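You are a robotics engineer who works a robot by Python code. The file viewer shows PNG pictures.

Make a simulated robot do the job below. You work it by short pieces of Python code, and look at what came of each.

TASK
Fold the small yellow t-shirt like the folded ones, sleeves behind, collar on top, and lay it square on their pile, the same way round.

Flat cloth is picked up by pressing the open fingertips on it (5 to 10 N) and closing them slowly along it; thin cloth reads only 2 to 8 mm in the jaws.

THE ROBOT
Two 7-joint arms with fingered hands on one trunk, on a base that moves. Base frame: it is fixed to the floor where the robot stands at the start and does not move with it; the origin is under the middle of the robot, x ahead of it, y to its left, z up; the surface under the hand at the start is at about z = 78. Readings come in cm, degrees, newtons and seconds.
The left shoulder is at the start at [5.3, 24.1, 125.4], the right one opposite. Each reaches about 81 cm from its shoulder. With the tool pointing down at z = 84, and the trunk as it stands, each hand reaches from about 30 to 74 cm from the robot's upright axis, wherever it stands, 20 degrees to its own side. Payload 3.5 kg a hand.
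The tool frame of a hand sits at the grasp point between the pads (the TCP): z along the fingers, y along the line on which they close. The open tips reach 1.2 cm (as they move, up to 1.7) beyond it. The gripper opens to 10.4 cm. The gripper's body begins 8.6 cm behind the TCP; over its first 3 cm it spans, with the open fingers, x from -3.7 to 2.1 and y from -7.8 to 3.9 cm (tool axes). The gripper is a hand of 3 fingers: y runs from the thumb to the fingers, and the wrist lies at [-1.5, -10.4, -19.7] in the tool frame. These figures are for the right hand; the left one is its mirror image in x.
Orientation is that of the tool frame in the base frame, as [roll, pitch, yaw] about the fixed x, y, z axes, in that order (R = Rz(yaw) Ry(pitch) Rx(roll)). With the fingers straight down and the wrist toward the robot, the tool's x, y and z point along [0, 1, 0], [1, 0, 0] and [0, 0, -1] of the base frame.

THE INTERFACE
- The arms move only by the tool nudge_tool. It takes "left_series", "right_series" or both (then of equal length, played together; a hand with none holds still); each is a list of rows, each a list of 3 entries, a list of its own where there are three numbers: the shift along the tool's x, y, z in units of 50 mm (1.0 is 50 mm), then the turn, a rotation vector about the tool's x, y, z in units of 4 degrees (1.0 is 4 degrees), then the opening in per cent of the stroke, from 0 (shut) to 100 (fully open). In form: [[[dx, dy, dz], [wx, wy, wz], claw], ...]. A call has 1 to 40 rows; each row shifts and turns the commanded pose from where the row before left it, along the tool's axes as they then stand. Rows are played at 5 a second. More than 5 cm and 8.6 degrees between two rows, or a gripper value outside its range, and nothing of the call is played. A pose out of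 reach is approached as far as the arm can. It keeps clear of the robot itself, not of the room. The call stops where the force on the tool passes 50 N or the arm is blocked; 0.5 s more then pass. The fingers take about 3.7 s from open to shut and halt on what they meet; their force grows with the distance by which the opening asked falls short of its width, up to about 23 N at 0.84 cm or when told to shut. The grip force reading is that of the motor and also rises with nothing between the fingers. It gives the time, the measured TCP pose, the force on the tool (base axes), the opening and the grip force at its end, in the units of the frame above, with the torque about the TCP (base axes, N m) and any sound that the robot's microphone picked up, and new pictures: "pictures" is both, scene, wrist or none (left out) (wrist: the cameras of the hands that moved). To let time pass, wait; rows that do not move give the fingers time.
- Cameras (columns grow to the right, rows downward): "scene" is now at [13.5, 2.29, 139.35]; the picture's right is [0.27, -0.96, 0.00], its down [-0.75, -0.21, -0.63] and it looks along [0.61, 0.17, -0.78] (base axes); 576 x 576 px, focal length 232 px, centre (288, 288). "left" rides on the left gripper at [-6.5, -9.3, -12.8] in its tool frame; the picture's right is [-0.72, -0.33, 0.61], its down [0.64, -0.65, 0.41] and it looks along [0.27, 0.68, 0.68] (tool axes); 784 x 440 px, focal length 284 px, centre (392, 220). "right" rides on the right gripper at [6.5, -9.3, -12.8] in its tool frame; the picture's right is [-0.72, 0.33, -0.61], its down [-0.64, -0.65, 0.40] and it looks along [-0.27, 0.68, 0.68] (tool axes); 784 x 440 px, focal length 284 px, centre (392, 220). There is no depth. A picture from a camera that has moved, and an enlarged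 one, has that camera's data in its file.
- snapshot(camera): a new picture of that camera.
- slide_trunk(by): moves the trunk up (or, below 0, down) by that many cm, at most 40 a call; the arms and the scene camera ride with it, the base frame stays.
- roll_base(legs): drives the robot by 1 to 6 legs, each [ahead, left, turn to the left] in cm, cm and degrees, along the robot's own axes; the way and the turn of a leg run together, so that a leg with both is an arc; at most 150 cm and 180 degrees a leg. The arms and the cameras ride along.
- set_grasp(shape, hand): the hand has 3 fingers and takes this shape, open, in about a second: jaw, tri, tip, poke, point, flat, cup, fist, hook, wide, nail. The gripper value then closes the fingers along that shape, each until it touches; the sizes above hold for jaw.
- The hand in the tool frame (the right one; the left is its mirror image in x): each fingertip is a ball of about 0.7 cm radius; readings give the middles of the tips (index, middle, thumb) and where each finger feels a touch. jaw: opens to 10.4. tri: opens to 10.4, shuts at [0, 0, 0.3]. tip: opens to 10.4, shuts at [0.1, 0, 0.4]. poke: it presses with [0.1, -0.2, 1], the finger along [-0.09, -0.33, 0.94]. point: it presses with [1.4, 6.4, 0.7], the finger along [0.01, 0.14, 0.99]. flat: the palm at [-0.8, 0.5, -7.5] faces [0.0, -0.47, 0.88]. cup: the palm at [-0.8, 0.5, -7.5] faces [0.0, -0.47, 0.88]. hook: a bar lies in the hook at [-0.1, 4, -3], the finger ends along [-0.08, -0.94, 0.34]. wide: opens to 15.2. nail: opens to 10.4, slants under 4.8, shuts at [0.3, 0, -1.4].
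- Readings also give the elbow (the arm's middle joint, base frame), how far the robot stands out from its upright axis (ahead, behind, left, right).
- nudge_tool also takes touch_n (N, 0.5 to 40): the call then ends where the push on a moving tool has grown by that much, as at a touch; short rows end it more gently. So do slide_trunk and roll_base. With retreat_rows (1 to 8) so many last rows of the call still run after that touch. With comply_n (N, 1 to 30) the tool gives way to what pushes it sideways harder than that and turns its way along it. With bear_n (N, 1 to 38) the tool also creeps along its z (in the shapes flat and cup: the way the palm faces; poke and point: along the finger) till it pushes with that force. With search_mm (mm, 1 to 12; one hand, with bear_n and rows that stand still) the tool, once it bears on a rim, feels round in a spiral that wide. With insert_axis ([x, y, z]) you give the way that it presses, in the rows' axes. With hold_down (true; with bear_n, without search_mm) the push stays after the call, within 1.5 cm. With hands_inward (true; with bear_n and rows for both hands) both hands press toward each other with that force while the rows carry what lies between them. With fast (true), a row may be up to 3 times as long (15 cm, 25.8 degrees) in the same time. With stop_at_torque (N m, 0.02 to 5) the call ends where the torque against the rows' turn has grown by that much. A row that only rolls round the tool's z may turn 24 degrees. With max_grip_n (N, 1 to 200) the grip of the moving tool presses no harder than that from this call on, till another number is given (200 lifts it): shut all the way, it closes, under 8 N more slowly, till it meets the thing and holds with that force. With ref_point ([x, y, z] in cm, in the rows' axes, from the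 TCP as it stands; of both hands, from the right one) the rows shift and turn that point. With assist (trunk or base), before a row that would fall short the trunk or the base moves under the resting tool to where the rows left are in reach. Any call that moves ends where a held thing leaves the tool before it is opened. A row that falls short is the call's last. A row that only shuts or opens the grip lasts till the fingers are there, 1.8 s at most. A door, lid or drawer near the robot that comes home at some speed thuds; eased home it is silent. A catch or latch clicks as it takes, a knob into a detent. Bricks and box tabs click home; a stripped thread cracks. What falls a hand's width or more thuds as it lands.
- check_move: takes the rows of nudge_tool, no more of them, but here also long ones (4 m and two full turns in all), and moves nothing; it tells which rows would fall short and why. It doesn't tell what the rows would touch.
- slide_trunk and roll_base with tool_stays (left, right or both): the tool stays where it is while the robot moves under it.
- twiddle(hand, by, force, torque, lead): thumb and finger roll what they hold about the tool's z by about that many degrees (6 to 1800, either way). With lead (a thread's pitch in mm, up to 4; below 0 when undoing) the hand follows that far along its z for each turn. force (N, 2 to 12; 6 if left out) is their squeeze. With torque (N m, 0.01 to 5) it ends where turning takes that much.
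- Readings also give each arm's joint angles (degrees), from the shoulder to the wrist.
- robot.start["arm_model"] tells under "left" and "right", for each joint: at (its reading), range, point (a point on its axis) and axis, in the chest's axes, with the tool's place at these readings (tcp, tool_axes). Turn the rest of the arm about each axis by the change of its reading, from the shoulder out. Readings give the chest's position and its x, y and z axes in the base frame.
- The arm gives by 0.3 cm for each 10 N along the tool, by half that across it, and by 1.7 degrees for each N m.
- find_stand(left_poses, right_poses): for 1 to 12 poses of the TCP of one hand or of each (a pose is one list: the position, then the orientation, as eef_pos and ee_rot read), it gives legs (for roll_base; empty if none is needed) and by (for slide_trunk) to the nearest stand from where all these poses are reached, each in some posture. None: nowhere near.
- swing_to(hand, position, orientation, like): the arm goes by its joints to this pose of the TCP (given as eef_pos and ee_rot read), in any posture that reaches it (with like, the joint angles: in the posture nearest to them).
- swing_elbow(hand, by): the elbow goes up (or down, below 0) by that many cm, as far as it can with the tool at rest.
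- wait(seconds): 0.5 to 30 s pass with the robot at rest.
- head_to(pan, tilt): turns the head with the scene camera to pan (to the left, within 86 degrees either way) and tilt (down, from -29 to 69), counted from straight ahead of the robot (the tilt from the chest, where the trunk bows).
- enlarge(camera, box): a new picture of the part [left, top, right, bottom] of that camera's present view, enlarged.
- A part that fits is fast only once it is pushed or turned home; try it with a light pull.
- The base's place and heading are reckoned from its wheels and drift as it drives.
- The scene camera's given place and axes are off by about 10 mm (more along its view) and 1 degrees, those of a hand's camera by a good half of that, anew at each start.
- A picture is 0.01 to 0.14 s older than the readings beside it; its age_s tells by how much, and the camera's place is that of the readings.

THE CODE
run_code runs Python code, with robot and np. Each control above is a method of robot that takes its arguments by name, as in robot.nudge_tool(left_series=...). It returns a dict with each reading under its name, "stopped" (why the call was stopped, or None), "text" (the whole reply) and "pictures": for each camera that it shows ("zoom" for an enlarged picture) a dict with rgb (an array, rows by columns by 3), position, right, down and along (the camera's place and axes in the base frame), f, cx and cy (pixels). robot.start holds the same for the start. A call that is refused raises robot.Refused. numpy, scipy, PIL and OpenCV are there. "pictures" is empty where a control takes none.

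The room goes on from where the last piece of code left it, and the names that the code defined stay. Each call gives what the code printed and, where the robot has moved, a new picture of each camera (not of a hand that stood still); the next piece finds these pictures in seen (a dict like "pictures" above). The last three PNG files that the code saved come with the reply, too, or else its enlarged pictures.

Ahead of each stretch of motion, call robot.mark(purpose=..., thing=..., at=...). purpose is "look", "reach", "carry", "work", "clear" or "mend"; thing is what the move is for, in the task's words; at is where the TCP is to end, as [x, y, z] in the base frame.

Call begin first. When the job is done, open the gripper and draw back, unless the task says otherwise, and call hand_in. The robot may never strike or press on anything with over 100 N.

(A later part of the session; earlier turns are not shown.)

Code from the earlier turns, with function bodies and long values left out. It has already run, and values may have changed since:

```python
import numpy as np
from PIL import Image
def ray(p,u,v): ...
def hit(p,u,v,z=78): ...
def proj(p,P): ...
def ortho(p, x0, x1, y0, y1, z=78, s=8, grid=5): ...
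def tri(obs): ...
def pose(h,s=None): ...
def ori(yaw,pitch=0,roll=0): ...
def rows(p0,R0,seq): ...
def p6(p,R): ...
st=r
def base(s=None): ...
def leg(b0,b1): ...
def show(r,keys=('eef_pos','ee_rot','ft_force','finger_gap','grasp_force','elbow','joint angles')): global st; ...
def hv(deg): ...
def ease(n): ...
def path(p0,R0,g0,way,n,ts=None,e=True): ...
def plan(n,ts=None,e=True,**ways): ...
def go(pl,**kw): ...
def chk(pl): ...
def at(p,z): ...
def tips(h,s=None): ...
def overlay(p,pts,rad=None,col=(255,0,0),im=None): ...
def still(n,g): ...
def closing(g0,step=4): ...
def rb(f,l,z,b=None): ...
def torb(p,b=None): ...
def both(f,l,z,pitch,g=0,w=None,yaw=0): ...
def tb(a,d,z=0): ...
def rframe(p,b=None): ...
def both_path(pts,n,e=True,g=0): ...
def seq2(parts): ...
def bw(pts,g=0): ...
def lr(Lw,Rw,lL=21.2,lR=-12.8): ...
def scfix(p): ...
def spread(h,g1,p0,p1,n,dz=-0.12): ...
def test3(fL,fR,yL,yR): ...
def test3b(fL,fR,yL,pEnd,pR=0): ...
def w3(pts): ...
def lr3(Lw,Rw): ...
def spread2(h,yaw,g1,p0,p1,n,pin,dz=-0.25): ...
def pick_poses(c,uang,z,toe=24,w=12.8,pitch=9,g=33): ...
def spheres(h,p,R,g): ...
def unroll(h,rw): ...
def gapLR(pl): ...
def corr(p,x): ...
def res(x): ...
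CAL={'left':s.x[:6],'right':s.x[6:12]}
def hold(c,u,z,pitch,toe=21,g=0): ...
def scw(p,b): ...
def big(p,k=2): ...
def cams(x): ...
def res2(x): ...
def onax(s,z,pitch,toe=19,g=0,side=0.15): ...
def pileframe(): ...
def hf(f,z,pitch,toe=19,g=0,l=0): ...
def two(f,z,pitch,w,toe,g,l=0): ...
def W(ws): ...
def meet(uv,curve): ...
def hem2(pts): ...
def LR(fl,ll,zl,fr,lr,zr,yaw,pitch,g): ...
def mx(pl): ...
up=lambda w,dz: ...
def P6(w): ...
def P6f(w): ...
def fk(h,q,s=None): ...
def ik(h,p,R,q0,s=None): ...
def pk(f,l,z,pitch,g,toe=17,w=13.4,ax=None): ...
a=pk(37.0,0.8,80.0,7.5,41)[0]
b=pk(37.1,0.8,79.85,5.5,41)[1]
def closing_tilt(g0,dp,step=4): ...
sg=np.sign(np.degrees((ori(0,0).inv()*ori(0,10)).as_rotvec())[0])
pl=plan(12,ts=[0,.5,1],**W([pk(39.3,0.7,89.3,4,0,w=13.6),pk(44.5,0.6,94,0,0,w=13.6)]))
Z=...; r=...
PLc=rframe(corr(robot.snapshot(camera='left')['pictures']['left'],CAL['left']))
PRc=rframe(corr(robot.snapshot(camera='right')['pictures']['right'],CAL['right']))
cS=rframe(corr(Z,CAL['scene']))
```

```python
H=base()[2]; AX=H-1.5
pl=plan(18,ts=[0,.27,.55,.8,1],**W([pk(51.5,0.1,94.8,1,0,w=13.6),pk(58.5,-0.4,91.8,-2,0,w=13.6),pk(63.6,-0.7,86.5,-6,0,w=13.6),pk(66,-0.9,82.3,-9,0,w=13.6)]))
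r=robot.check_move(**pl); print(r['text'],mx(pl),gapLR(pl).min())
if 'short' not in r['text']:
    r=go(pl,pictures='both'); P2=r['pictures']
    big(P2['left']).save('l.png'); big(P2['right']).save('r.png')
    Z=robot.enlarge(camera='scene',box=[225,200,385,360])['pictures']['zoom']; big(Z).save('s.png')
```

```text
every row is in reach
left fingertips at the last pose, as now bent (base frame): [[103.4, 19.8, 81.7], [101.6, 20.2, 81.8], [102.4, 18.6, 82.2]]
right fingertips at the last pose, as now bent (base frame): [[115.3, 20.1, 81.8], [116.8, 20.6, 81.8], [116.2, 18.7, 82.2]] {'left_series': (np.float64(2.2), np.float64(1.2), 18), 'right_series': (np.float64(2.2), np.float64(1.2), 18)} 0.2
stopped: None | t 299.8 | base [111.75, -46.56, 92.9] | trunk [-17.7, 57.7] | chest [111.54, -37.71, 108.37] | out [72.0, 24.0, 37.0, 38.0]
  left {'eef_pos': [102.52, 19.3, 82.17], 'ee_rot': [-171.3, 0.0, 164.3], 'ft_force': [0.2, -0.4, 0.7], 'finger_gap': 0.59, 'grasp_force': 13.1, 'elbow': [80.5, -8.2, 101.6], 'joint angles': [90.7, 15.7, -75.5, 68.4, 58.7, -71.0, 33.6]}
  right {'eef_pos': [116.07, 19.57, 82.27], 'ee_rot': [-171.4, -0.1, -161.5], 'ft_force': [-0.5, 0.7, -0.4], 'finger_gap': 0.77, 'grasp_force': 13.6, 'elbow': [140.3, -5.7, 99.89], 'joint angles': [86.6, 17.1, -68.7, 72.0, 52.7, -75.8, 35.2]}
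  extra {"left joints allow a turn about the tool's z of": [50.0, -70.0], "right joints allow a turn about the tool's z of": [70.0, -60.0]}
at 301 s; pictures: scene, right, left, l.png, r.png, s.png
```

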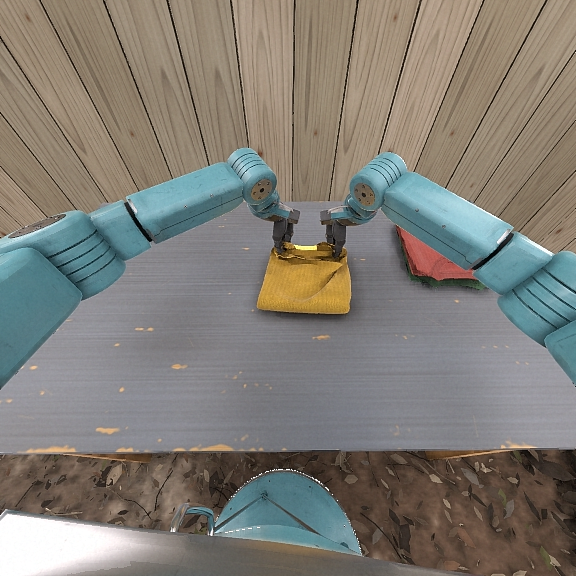

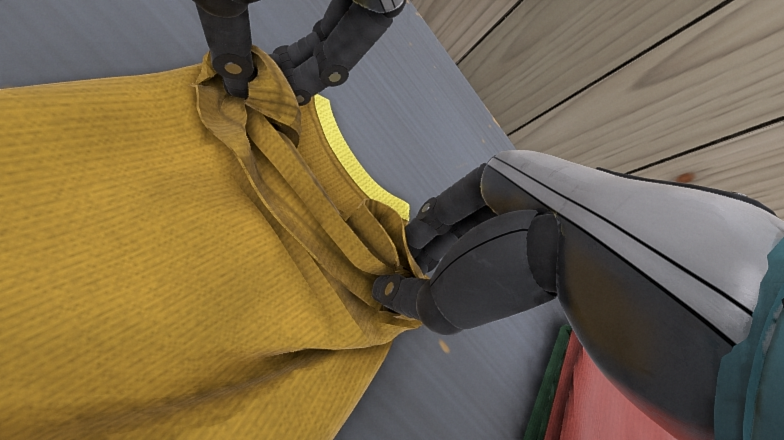

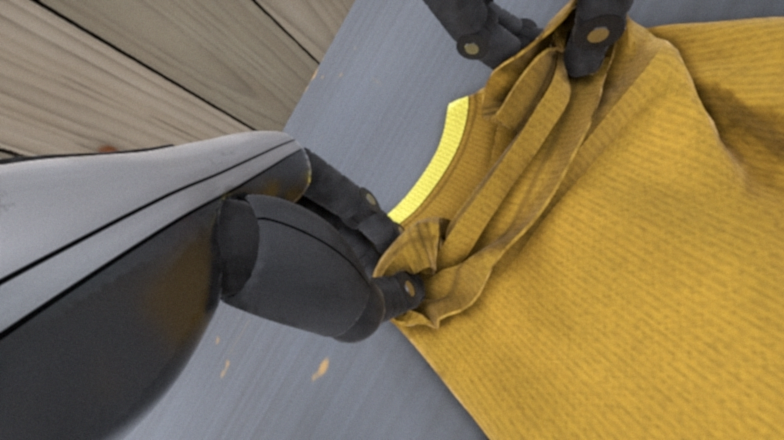

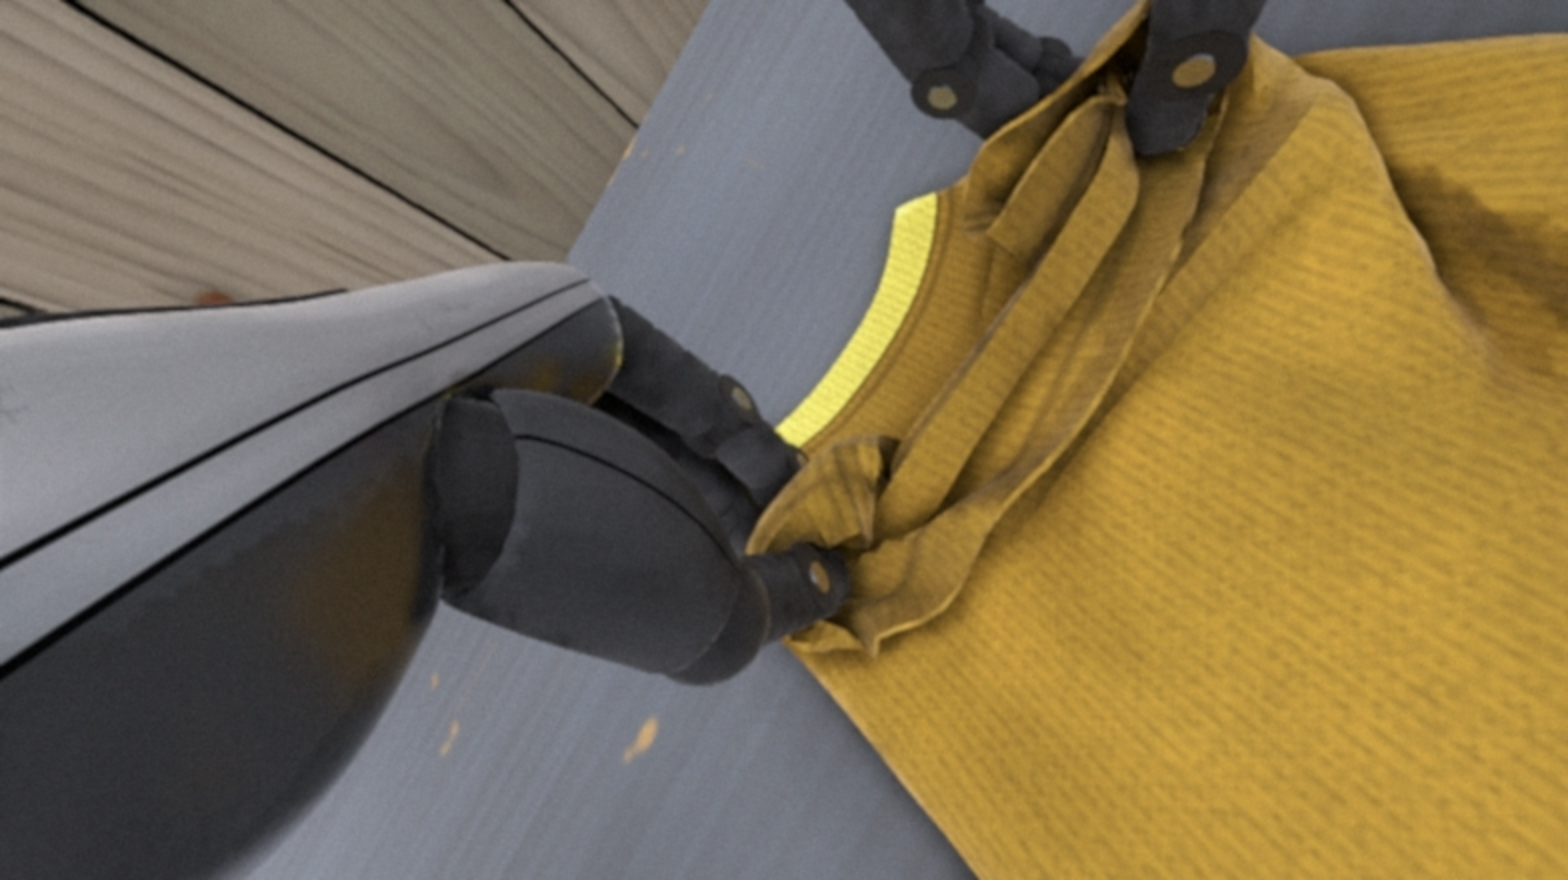

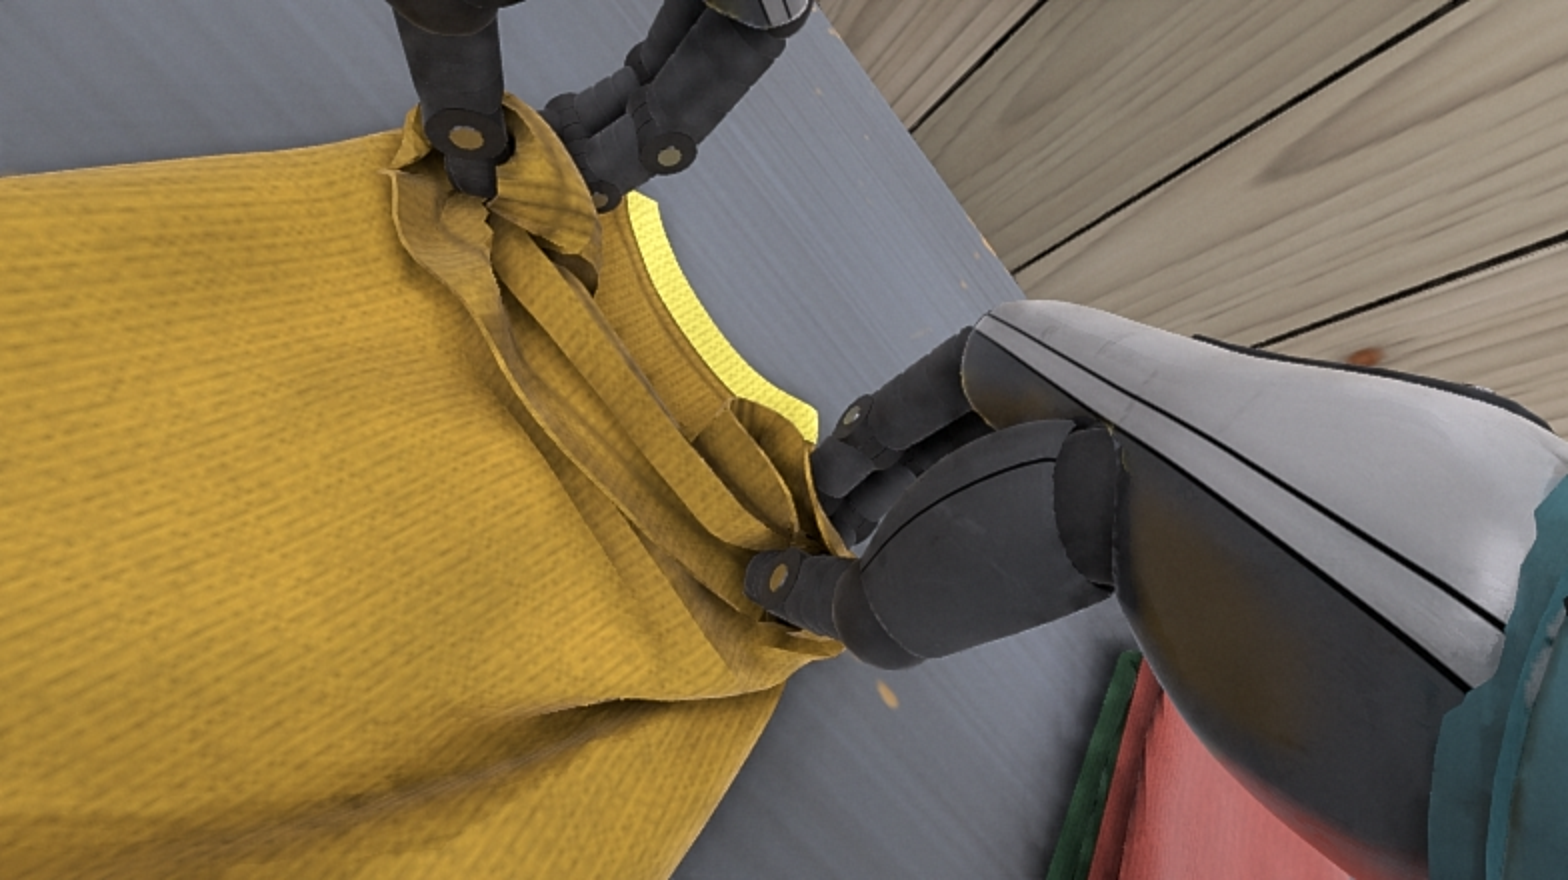

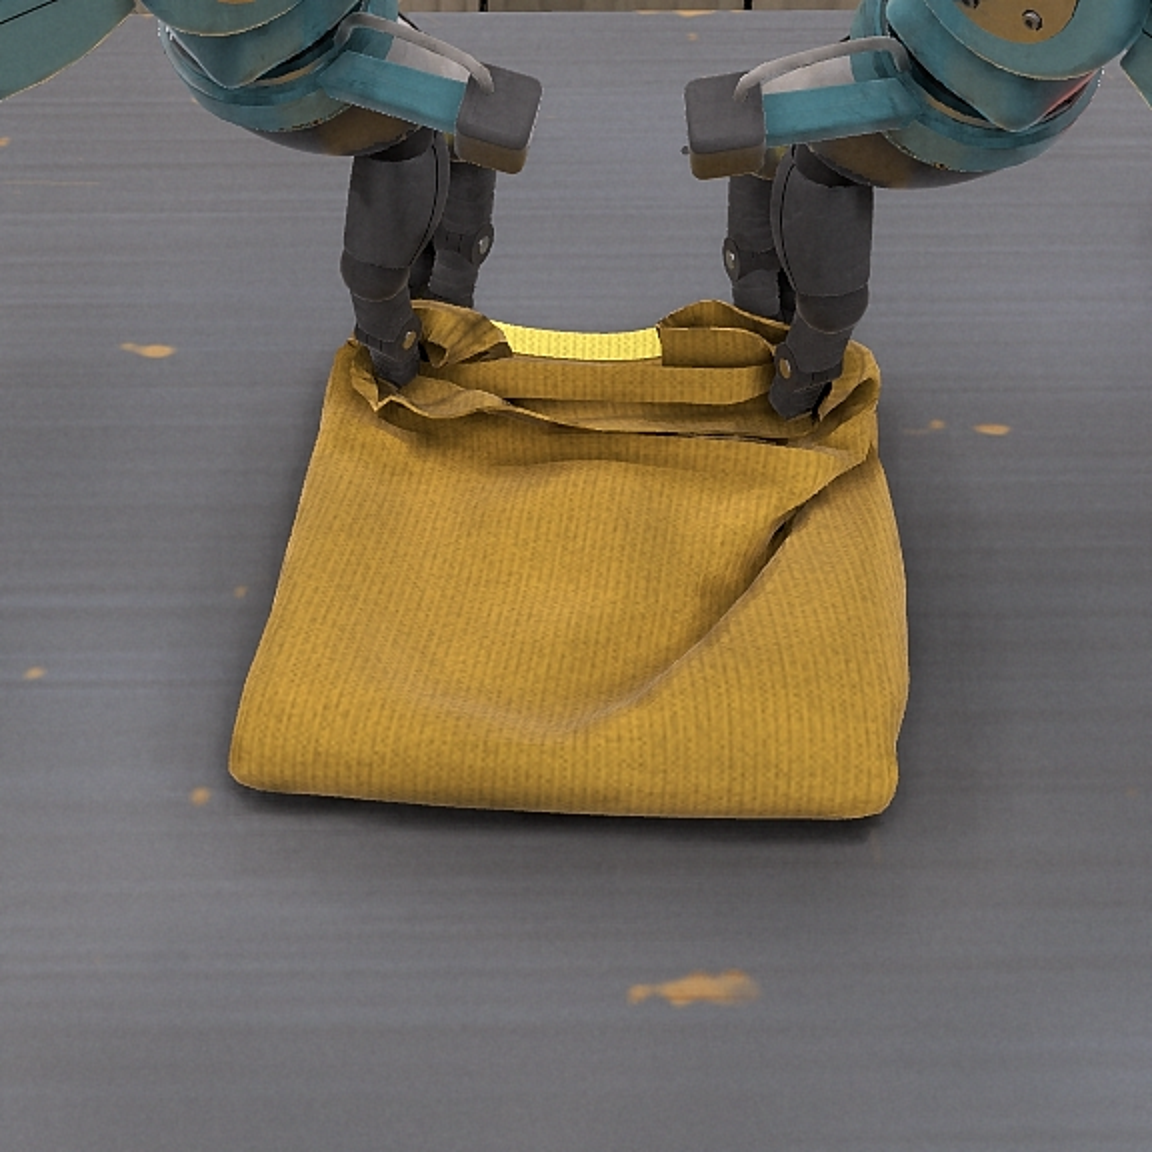

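```python
cS=rframe(corr(Z,CAL['scene']))
ortho(cS,42,80,-18,16,z=79.3,s=24).save('o.png')
print(hit(cS,560/2,812/2,78.9),hit(cS,232/2,770/2,79.5),hit(cS,897/2,785/2,79.5))
PLc=rframe(corr(P2['left'],CAL['left'])); PRc=rframe(corr(P2['right'],CAL['right']))
print('tips',hit(PRc,657/2,202/2,78.7),hit(PRc,818/2,412/2,78.7),hit(PLc,896/2,208/2,78.7), tri([(PRc,818/2,412/2),(PLc,896/2,208/2)]))
```

```text
[49.24 -0.57 78.9 ] [49.51  9.59 79.5 ] [ 50.71 -10.76  79.5 ]
tips [73.16  5.34 78.7 ] [73.54 -5.34 78.7 ] [73.83 -5.65 78.7 ] (array([73.04, -5.27, 79.39]), [0.11721560597702907, 0.1172156059770282])
at 301 s; pictures: o.png
```

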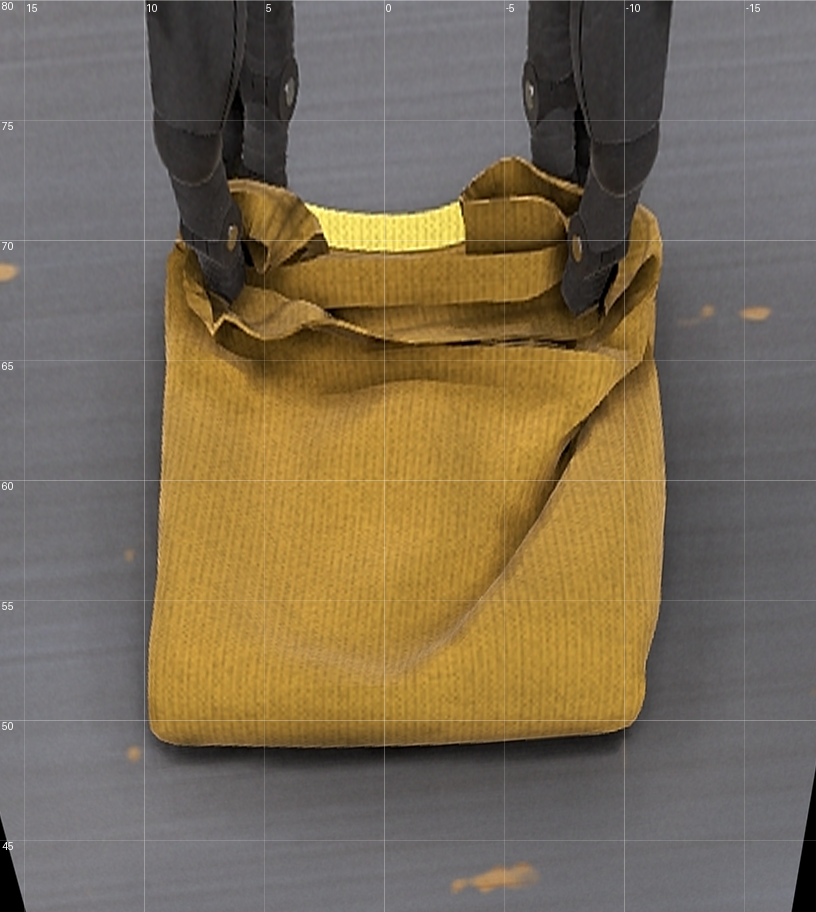

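```python
def thumbpose(f,zb,pitch,g,l=-0.9,w=14.2,toe=17,ax=None):
    """poses of both hands with the thumb tips' undersides at (f,zb), w apart"""
    ax=AX if ax is None else ax; out=[]
    for s in (1,-1):
        R=ori(ax-s*toe,pitch); T=rb(f,l,zb+0.7)+s*w/2*hv(ax+90)
        out.append((T-R.apply([0,-0.8-0.0513*g,0.28]),R,g))
    return tuple(out)
for h in('left','right'): print([torb(t) for t in tips(h)])
pl=seq2([(8,W([thumbpose(64.9,80.6,6,42)])),(12,W([thumbpose(68,80.15,11,42,w=14.6),thumbpose(70.6,80.0,12,42,w=14.8)])),(5,W([thumbpose(70,83.5,6,48,w=15)]))])
r=robot.check_move(**pl); print(r['text'],mx(pl),gapLR(pl).min())
if 'short' not in r['text']:
    r=go(pl,pictures='both'); P2=r['pictures']
    big(P2['left']).save('l.png'); big(P2['right']).save('r.png')
    Z=robot.enlarge(camera='scene',box=[235,200,375,340])['pictures']['zoom']; ortho(rframe(corr(Z,CAL['scene'])),42,80,-18,16,z=79.6,s=24).save('o.png')
```

```text
[array([66.85,  4.99, 81.63]), array([67.22,  6.74, 81.8 ]), array([65.58,  6.04, 82.15])]
[array([66.48, -6.83, 81.82]), array([66.93, -8.38, 81.88]), array([64.95, -7.73, 82.16])]
every row is in reach
left fingertips at the last pose, as now bent (base frame): [[103.4, 27.0, 84.5], [101.6, 27.2, 84.6], [102.4, 25.6, 84.6]]
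right fingertips at the last pose, as now bent (base frame): [[114.8, 27.3, 84.5], [116.3, 27.8, 84.6], [115.7, 25.8, 84.5]] {'left_series': (np.float64(0.9), np.float64(2.4), 25), 'right_series': (np.float64(0.9), np.float64(2.4), 25)} 0.3
stopped: None | t 306.1 | base [111.75, -46.56, 92.9] | trunk [-17.7, 57.7] | chest [111.56, -37.68, 108.28] | out [80.0, 24.0, 36.0, 37.0]
  left {'eef_pos': [102.5, 26.22, 84.82], 'ee_rot': [174.5, 0.2, 164.4], 'ft_force': [0.5, -0.2, -0.1], 'finger_gap': 4.83, 'grasp_force': 0.0, 'elbow': [81.3, -7.9, 102.0], 'joint angles': [91.7, 14.0, -74.5, 60.7, 52.9, -56.7, 31.3]}
  right {'eef_pos': [115.62, 26.67, 84.83], 'ee_rot': [174.3, 0.3, -161.6], 'ft_force': [0.2, 0.3, -0.6], 'finger_gap': 4.9, 'grasp_force': 0.1, 'elbow': [139.4, -5.3, 100.6], 'joint angles': [88.3, 15.4, -68.6, 64.3, 46.2, -61.2, 33.2]}
  extra {"left joints allow a turn about the tool's z of": [40.0, -60.0], "right joints allow a turn about the tool's z of": [60.0, -50.0]}
at 306 s; pictures: scene, right, left, l.png, r.png, o.png
```

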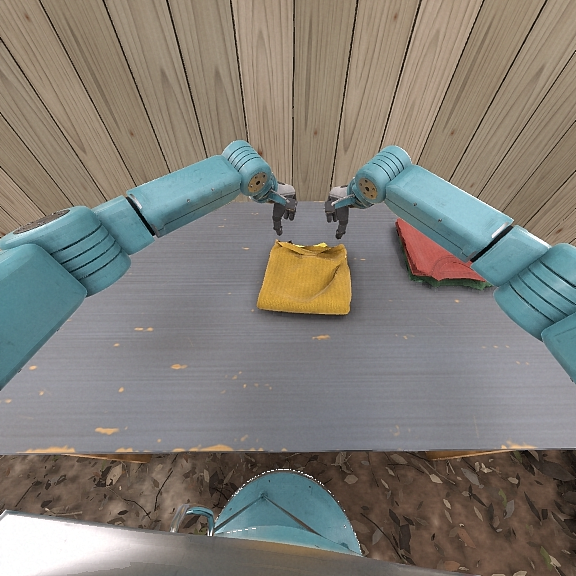

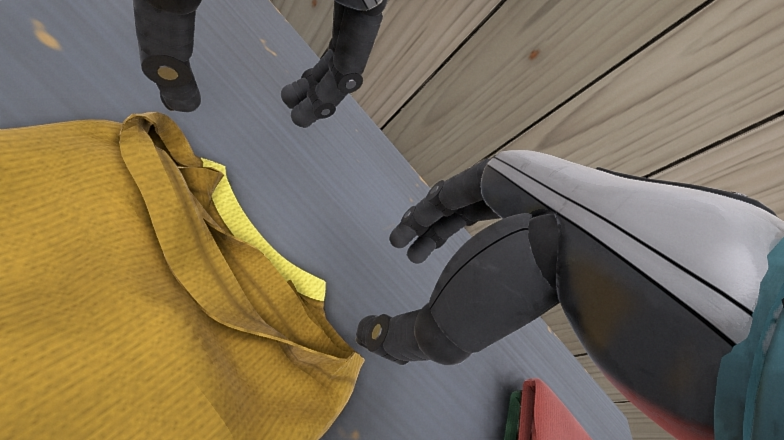

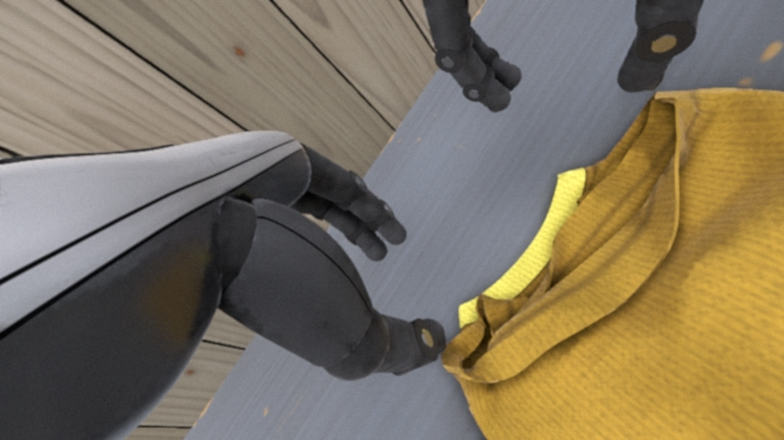

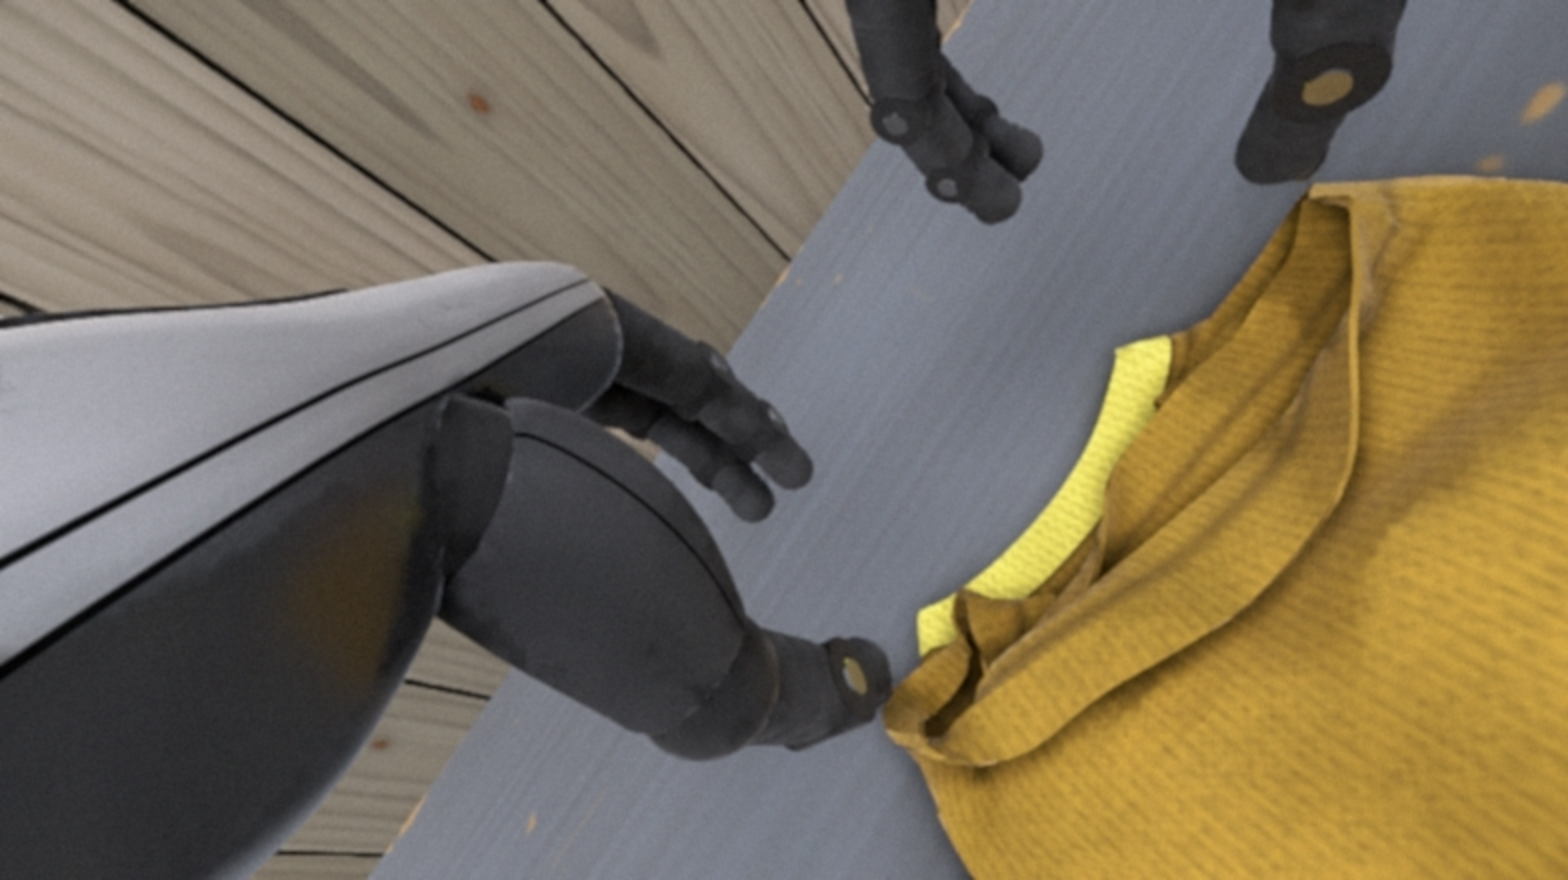

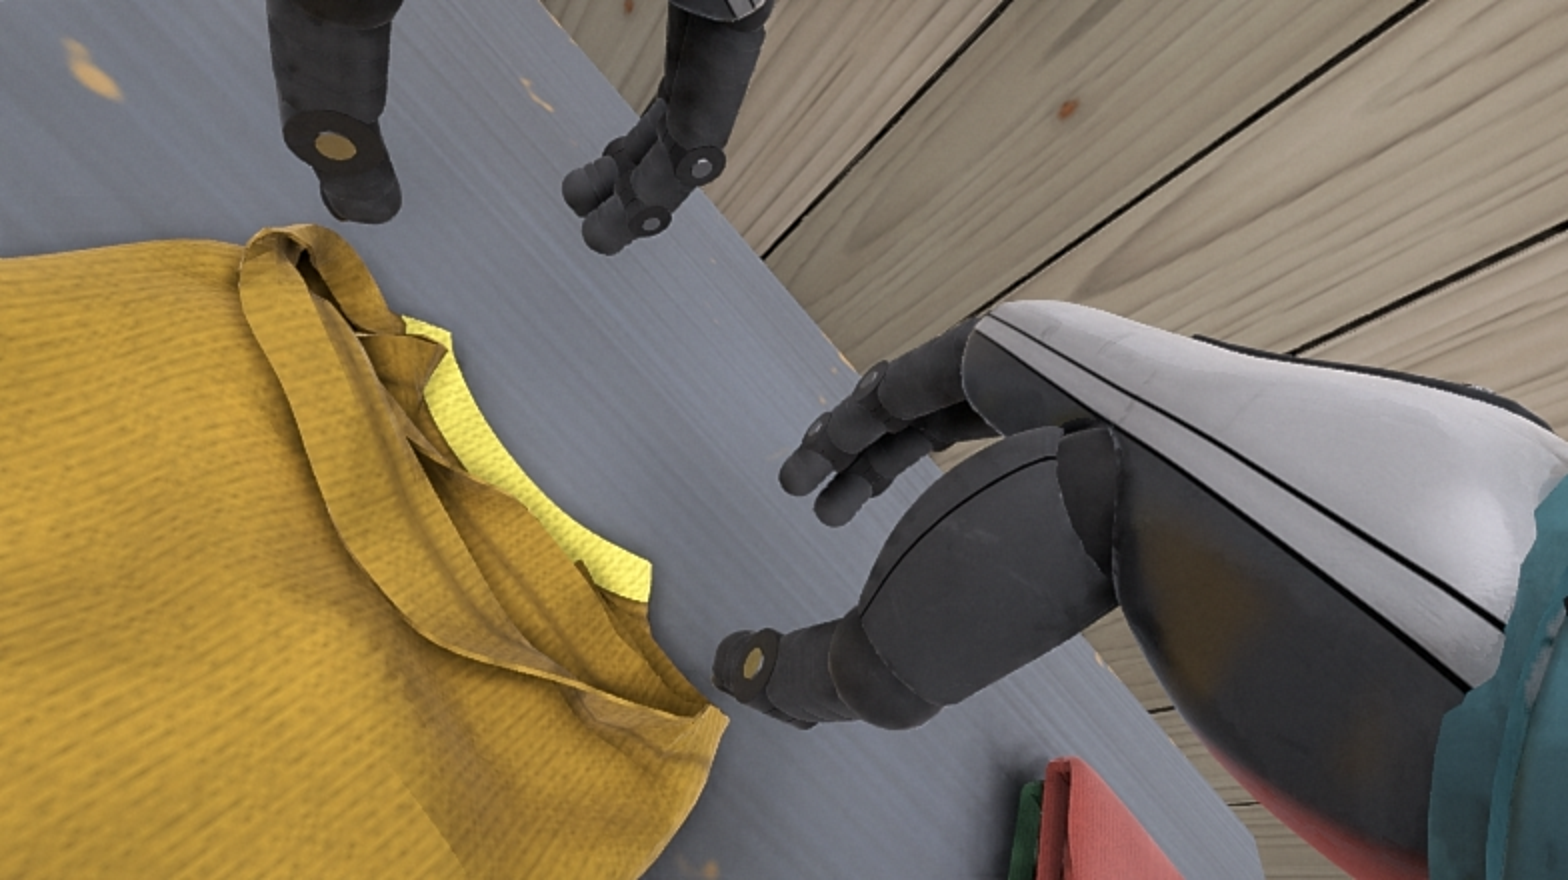

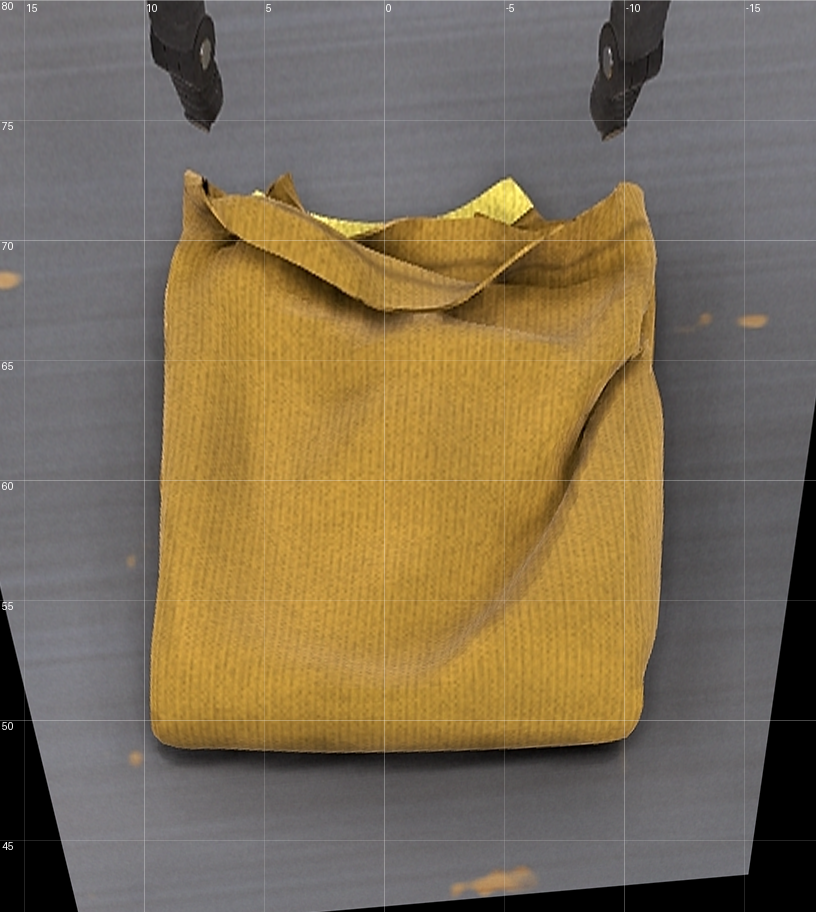

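```python
PLc=rframe(corr(P2['left'],CAL['left'])); PRc=rframe(corr(P2['right'],CAL['right'])); cS=rframe(corr(Z,CAL['scene']))
def T2(n,a,b): print(n,tri([(PLc,a[0]/2,a[1]/2),(PRc,b[0]/2,b[1]/2)]))
T2('R hem corner',(1310,186),(728,717)); T2('R tip',(1116,349),(652,565)); T2('R band end',(1169,338),(648,602)); T2('L tip',(919,613),(450,332)); T2('L seam corner',(958,592),(446,348)); T2('curl mid',(1230,620),(352,557))
a=robot.enlarge(camera='left',box=[420,250,580,410])['pictures']['zoom']; big(a).save('l.png')
b=robot.enlarge(camera='right',box=[250,250,410,410])['pictures']['zoom']; big(b).save('r.png')
im=Image.new('RGB',(34*24,2*18*24))
im.paste(ortho(PLc,60,78,-18,16,z=79.5,s=24),(0,0)); im.paste(ortho(PRc,60,78,-18,16,z=79.5,s=24),(0,18*24)); im.save('o.png')
```

```text
R hem corner (array([ 70.24, -10.03,  81.39]), [0.11622262438720281, 0.11622262438720132])
R tip (array([73.22, -5.42, 79.12]), [0.12194349236492781, 0.12194349236494179])
R band end (array([72.05, -6.23, 79.17]), [0.06572716160822942, 0.06572716160822695])
L tip (array([73.23,  5.34, 78.81]), [0.10497444758054453, 0.10497444758056819])
L seam corner (array([71.41,  3.88, 80.8 ]), [0.12401573134437732, 0.12401573134438])
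curl mid (array([66.77,  0.25, 78.23]), [0.10080138725317171, 0.10080138725318999])
at 306 s; pictures: l.png, r.png, o.png
```

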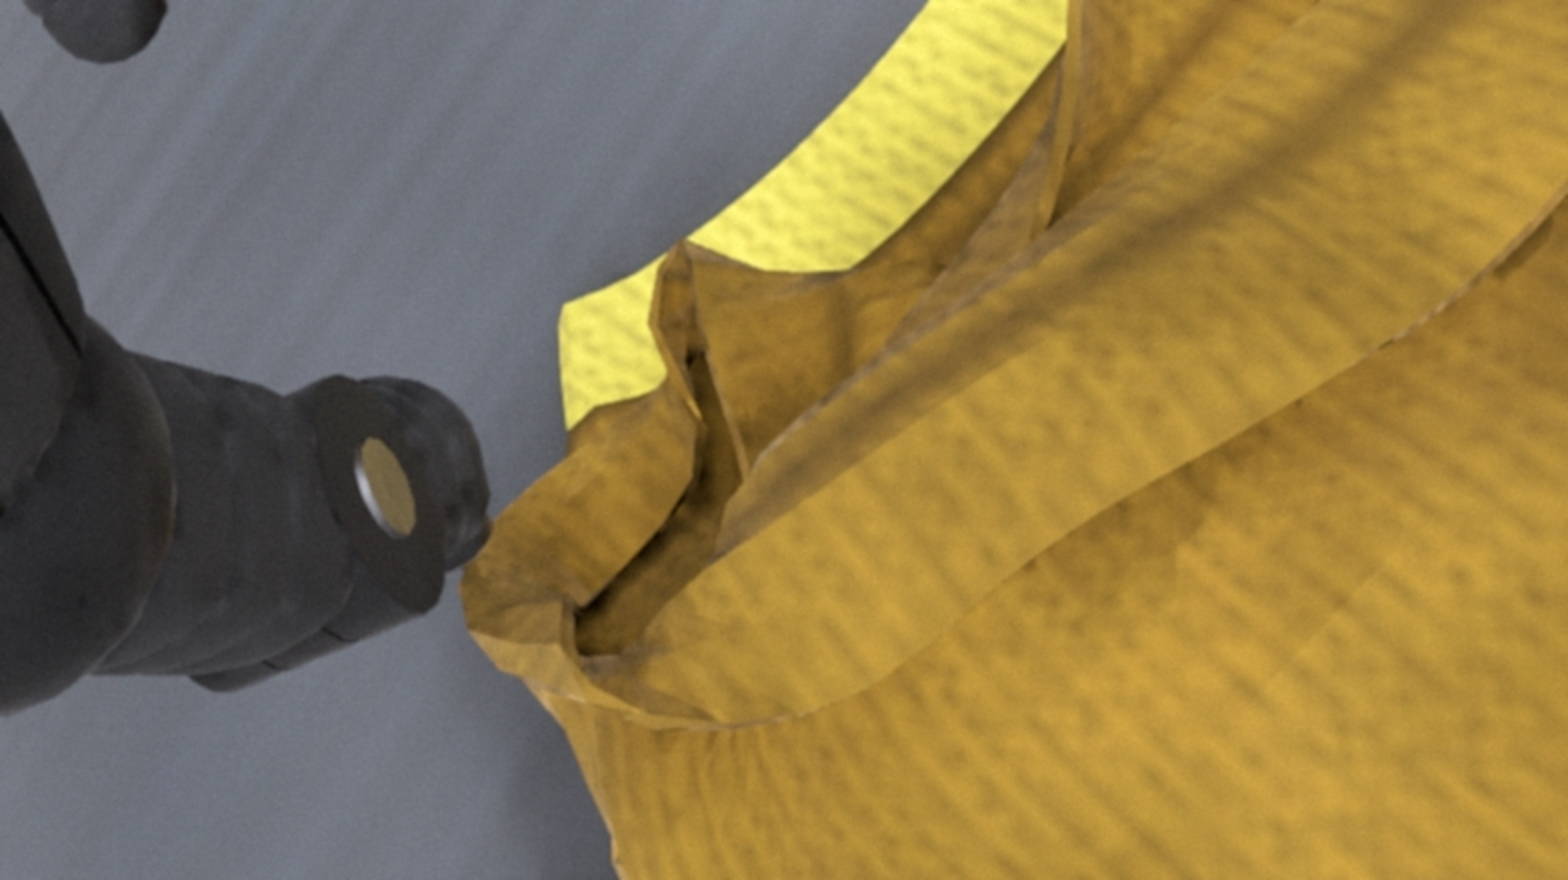

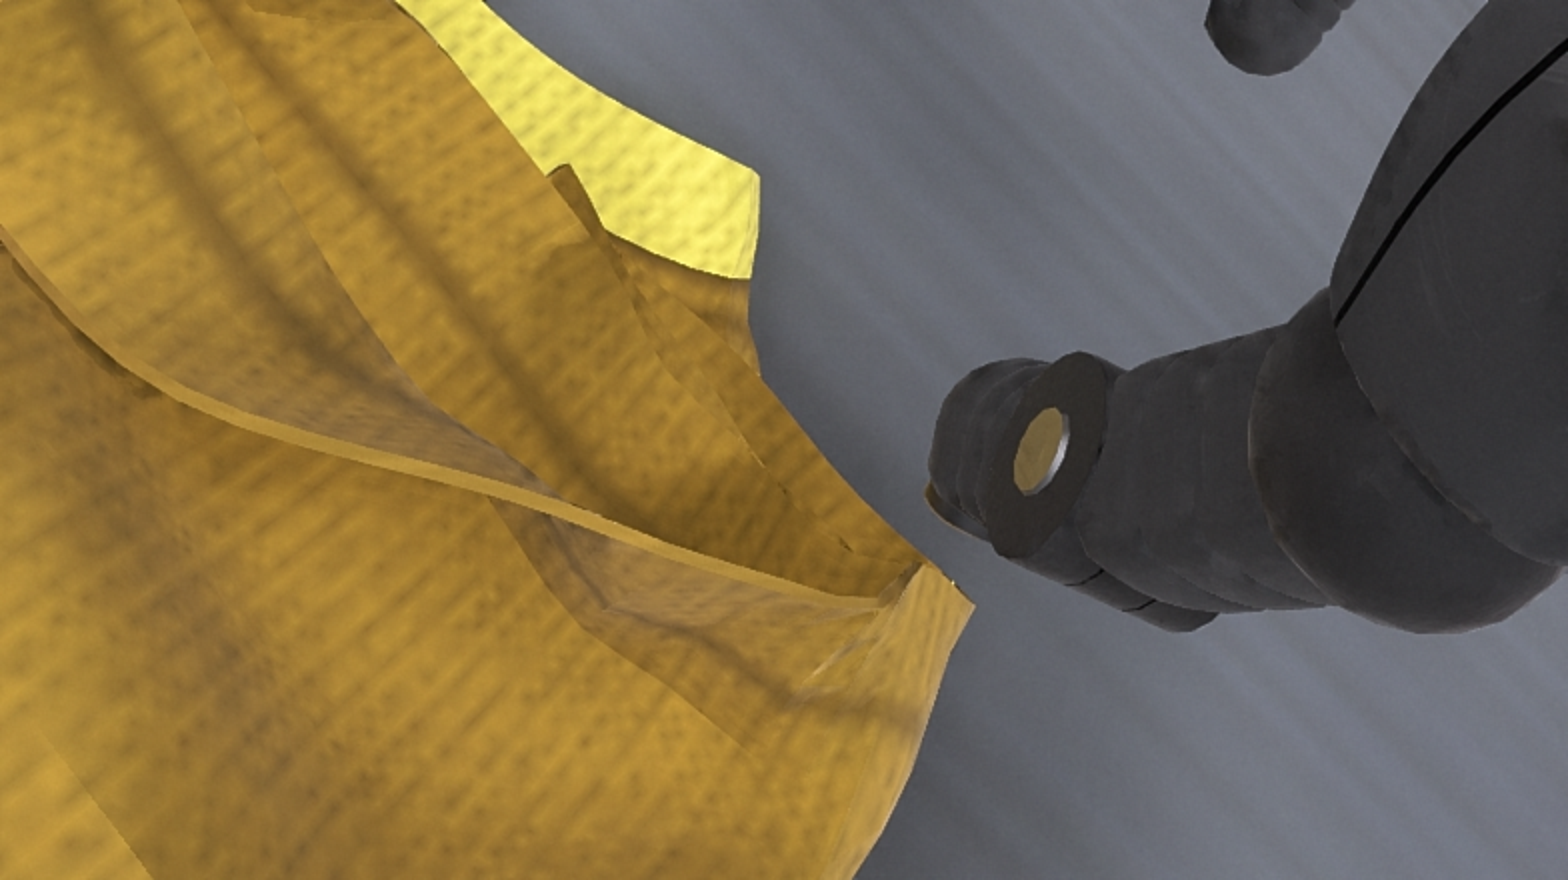

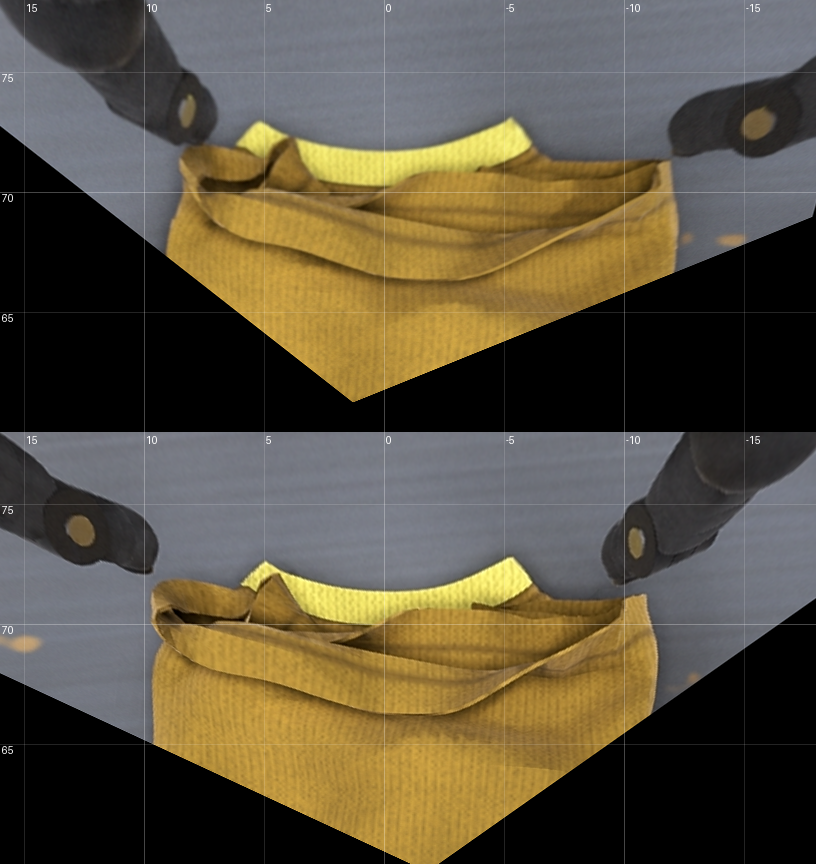

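```python
AX=H-1
def fpose(s,f,l,zb,pitch,g,toe=12):
    R=ori(AX-s*toe,pitch); T=rb(f,l,zb+0.7)
    return (T-R.apply([0.25*s,0.7+0.0513*g,0.42]),R,g)
def sc(zb,dp=0,gl=45,gr=41,df=0): return (fpose(1,73.0+df,6.5,zb,-13+dp,gl),fpose(-1,72.0+df,-8.3,zb,-11.5+dp,gr))
pl=plan(11,ts=[0,.6,1],**W([sc(81.3,2),sc(78.7)]))
test=seq2([(11,W([sc(81.3,2),sc(78.7)])),(3,W([sc(78.1)])),(5,W([sc(78.1,-7,8,8,-2)]))])
r=robot.check_move(**test); print(r['text'],mx(pl),gapLR(test))
if 'short' not in r['text']:
    robot.mark(purpose='reach',thing='open end of the folded yellow t-shirt',at=list(sc(78.2)[0][0]))
    r=go(pl)
    r=go({'left_series':still(8,45),'right_series':still(8,41)},bear_n=9,pictures='both')
    for h in('left','right'): print([torb(t) for t in tips(h)])
    big(robot.enlarge(camera='left',box=[330,20,690,380])['pictures']['zoom']).save('l.png')
    big(robot.enlarge(camera='right',box=[130,30,490,390])['pictures']['zoom']).save('r.png')
    big(robot.enlarge(camera='scene',box=[245,200,365,320])['pictures']['zoom']).save('s.png')
```

```text
every row is in reach
left fingertips at the last pose, as now bent (base frame): [[102.8, 25.8, 78.1], [101.1, 26.2, 78.1], [101.1, 20.1, 80.4]]
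right fingertips at the last pose, as now bent (base frame): [[115.2, 25.4, 78.1], [116.8, 25.8, 78.1], [117.2, 19.6, 80.2]] {'left_series': (np.float64(0.8), np.float64(3.5), 11), 'right_series': (np.float64(0.9), np.float64(3.2), 11)} [ 1.8  1.7  1.7  1.5  1.2  0.8  0.4  0.4  0.3  0.3  0.2  0.2  0.2  0.2
  0.  -0.3 -0.7 -1.  -1.2]
stopped: None | t 308.7 | base [111.75, -46.56, 92.9] | trunk [-17.7, 57.7] | chest [111.54, -37.67, 108.28] | out [78.0, 24.0, 31.0, 34.0]
  left {'eef_pos': [101.28, 23.22, 80.46], 'ee_rot': [-167.4, -0.4, 169.9], 'ft_force': [0.5, 0.0, 0.0], 'finger_gap': 4.72, 'grasp_force': 0.0, 'elbow': [86.1, -7.2, 102.4], 'joint angles': [92.5, 4.9, -74.1, 42.5, 60.9, -68.9, 24.4]}
  right {'eef_pos': [116.78, 23.05, 80.3], 'ee_rot': [-168.5, -0.2, -166.2], 'ft_force': [-0.2, 1.3, -0.8], 'finger_gap': 4.3, 'grasp_force': 0.0, 'elbow': [136.5, -5.1, 100.5], 'joint angles': [88.2, 9.9, -68.2, 53.1, 53.8, -72.5, 29.7]}
  extra {"left joints allow a turn about the tool's z of": [30.0, -40.0], "right joints allow a turn about the tool's z of": [50.0, -40.0]}
stopped: None | t 310.9 | base [111.75, -46.56, 92.9] | trunk [-17.7, 57.7] | chest [111.54, -37.82, 108.3] | out [78.0, 24.0, 32.0, 34.0]
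  left {'eef_pos': [101.31, 23.2, 80.05], 'ee_rot': [-168.0, 0.0, 169.9], 'ft_force': [1.2, 1.1, 9.1], 'finger_gap': 4.62, 'grasp_force': 0.1, 'elbow': [85.9, -7.3, 102.0], 'joint angles': [91.7, 5.3, -73.9, 43.1, 60.4, -67.9, 24.8]}
  right {'eef_pos': [116.76, 22.99, 79.75], 'ee_rot': [-169.4, -0.4, -166.3], 'ft_force': [-0.9, 2.3, 8.4], 'finger_gap': 4.23, 'grasp_force': 0.1, 'elbow': [136.8, -5.3, 100.0], 'joint angles': [87.2, 10.4, -68.2, 54.1, 52.9, -71.3, 30.3]}
  extra {'left_mean force': [0.91, 1.12, 6.95], 'right_mean force': [-0.54, 2.46, 6.23], "left joints allow a turn about the tool's z of": [20.0, -40.0], "right joints allow a turn about the tool's z of": [50.0, -40.0]}
[array([72.87,  5.63, 79.06]), array([73.31,  7.32, 79.03]), array([67.15,  7.54, 80.41])]
[array([71.79, -7.42, 78.83]), array([72.02, -9.09, 78.84]), array([66.39, -9.07, 80.04])]
at 311 s; pictures: scene, right, left, l.png, r.png, s.png
```

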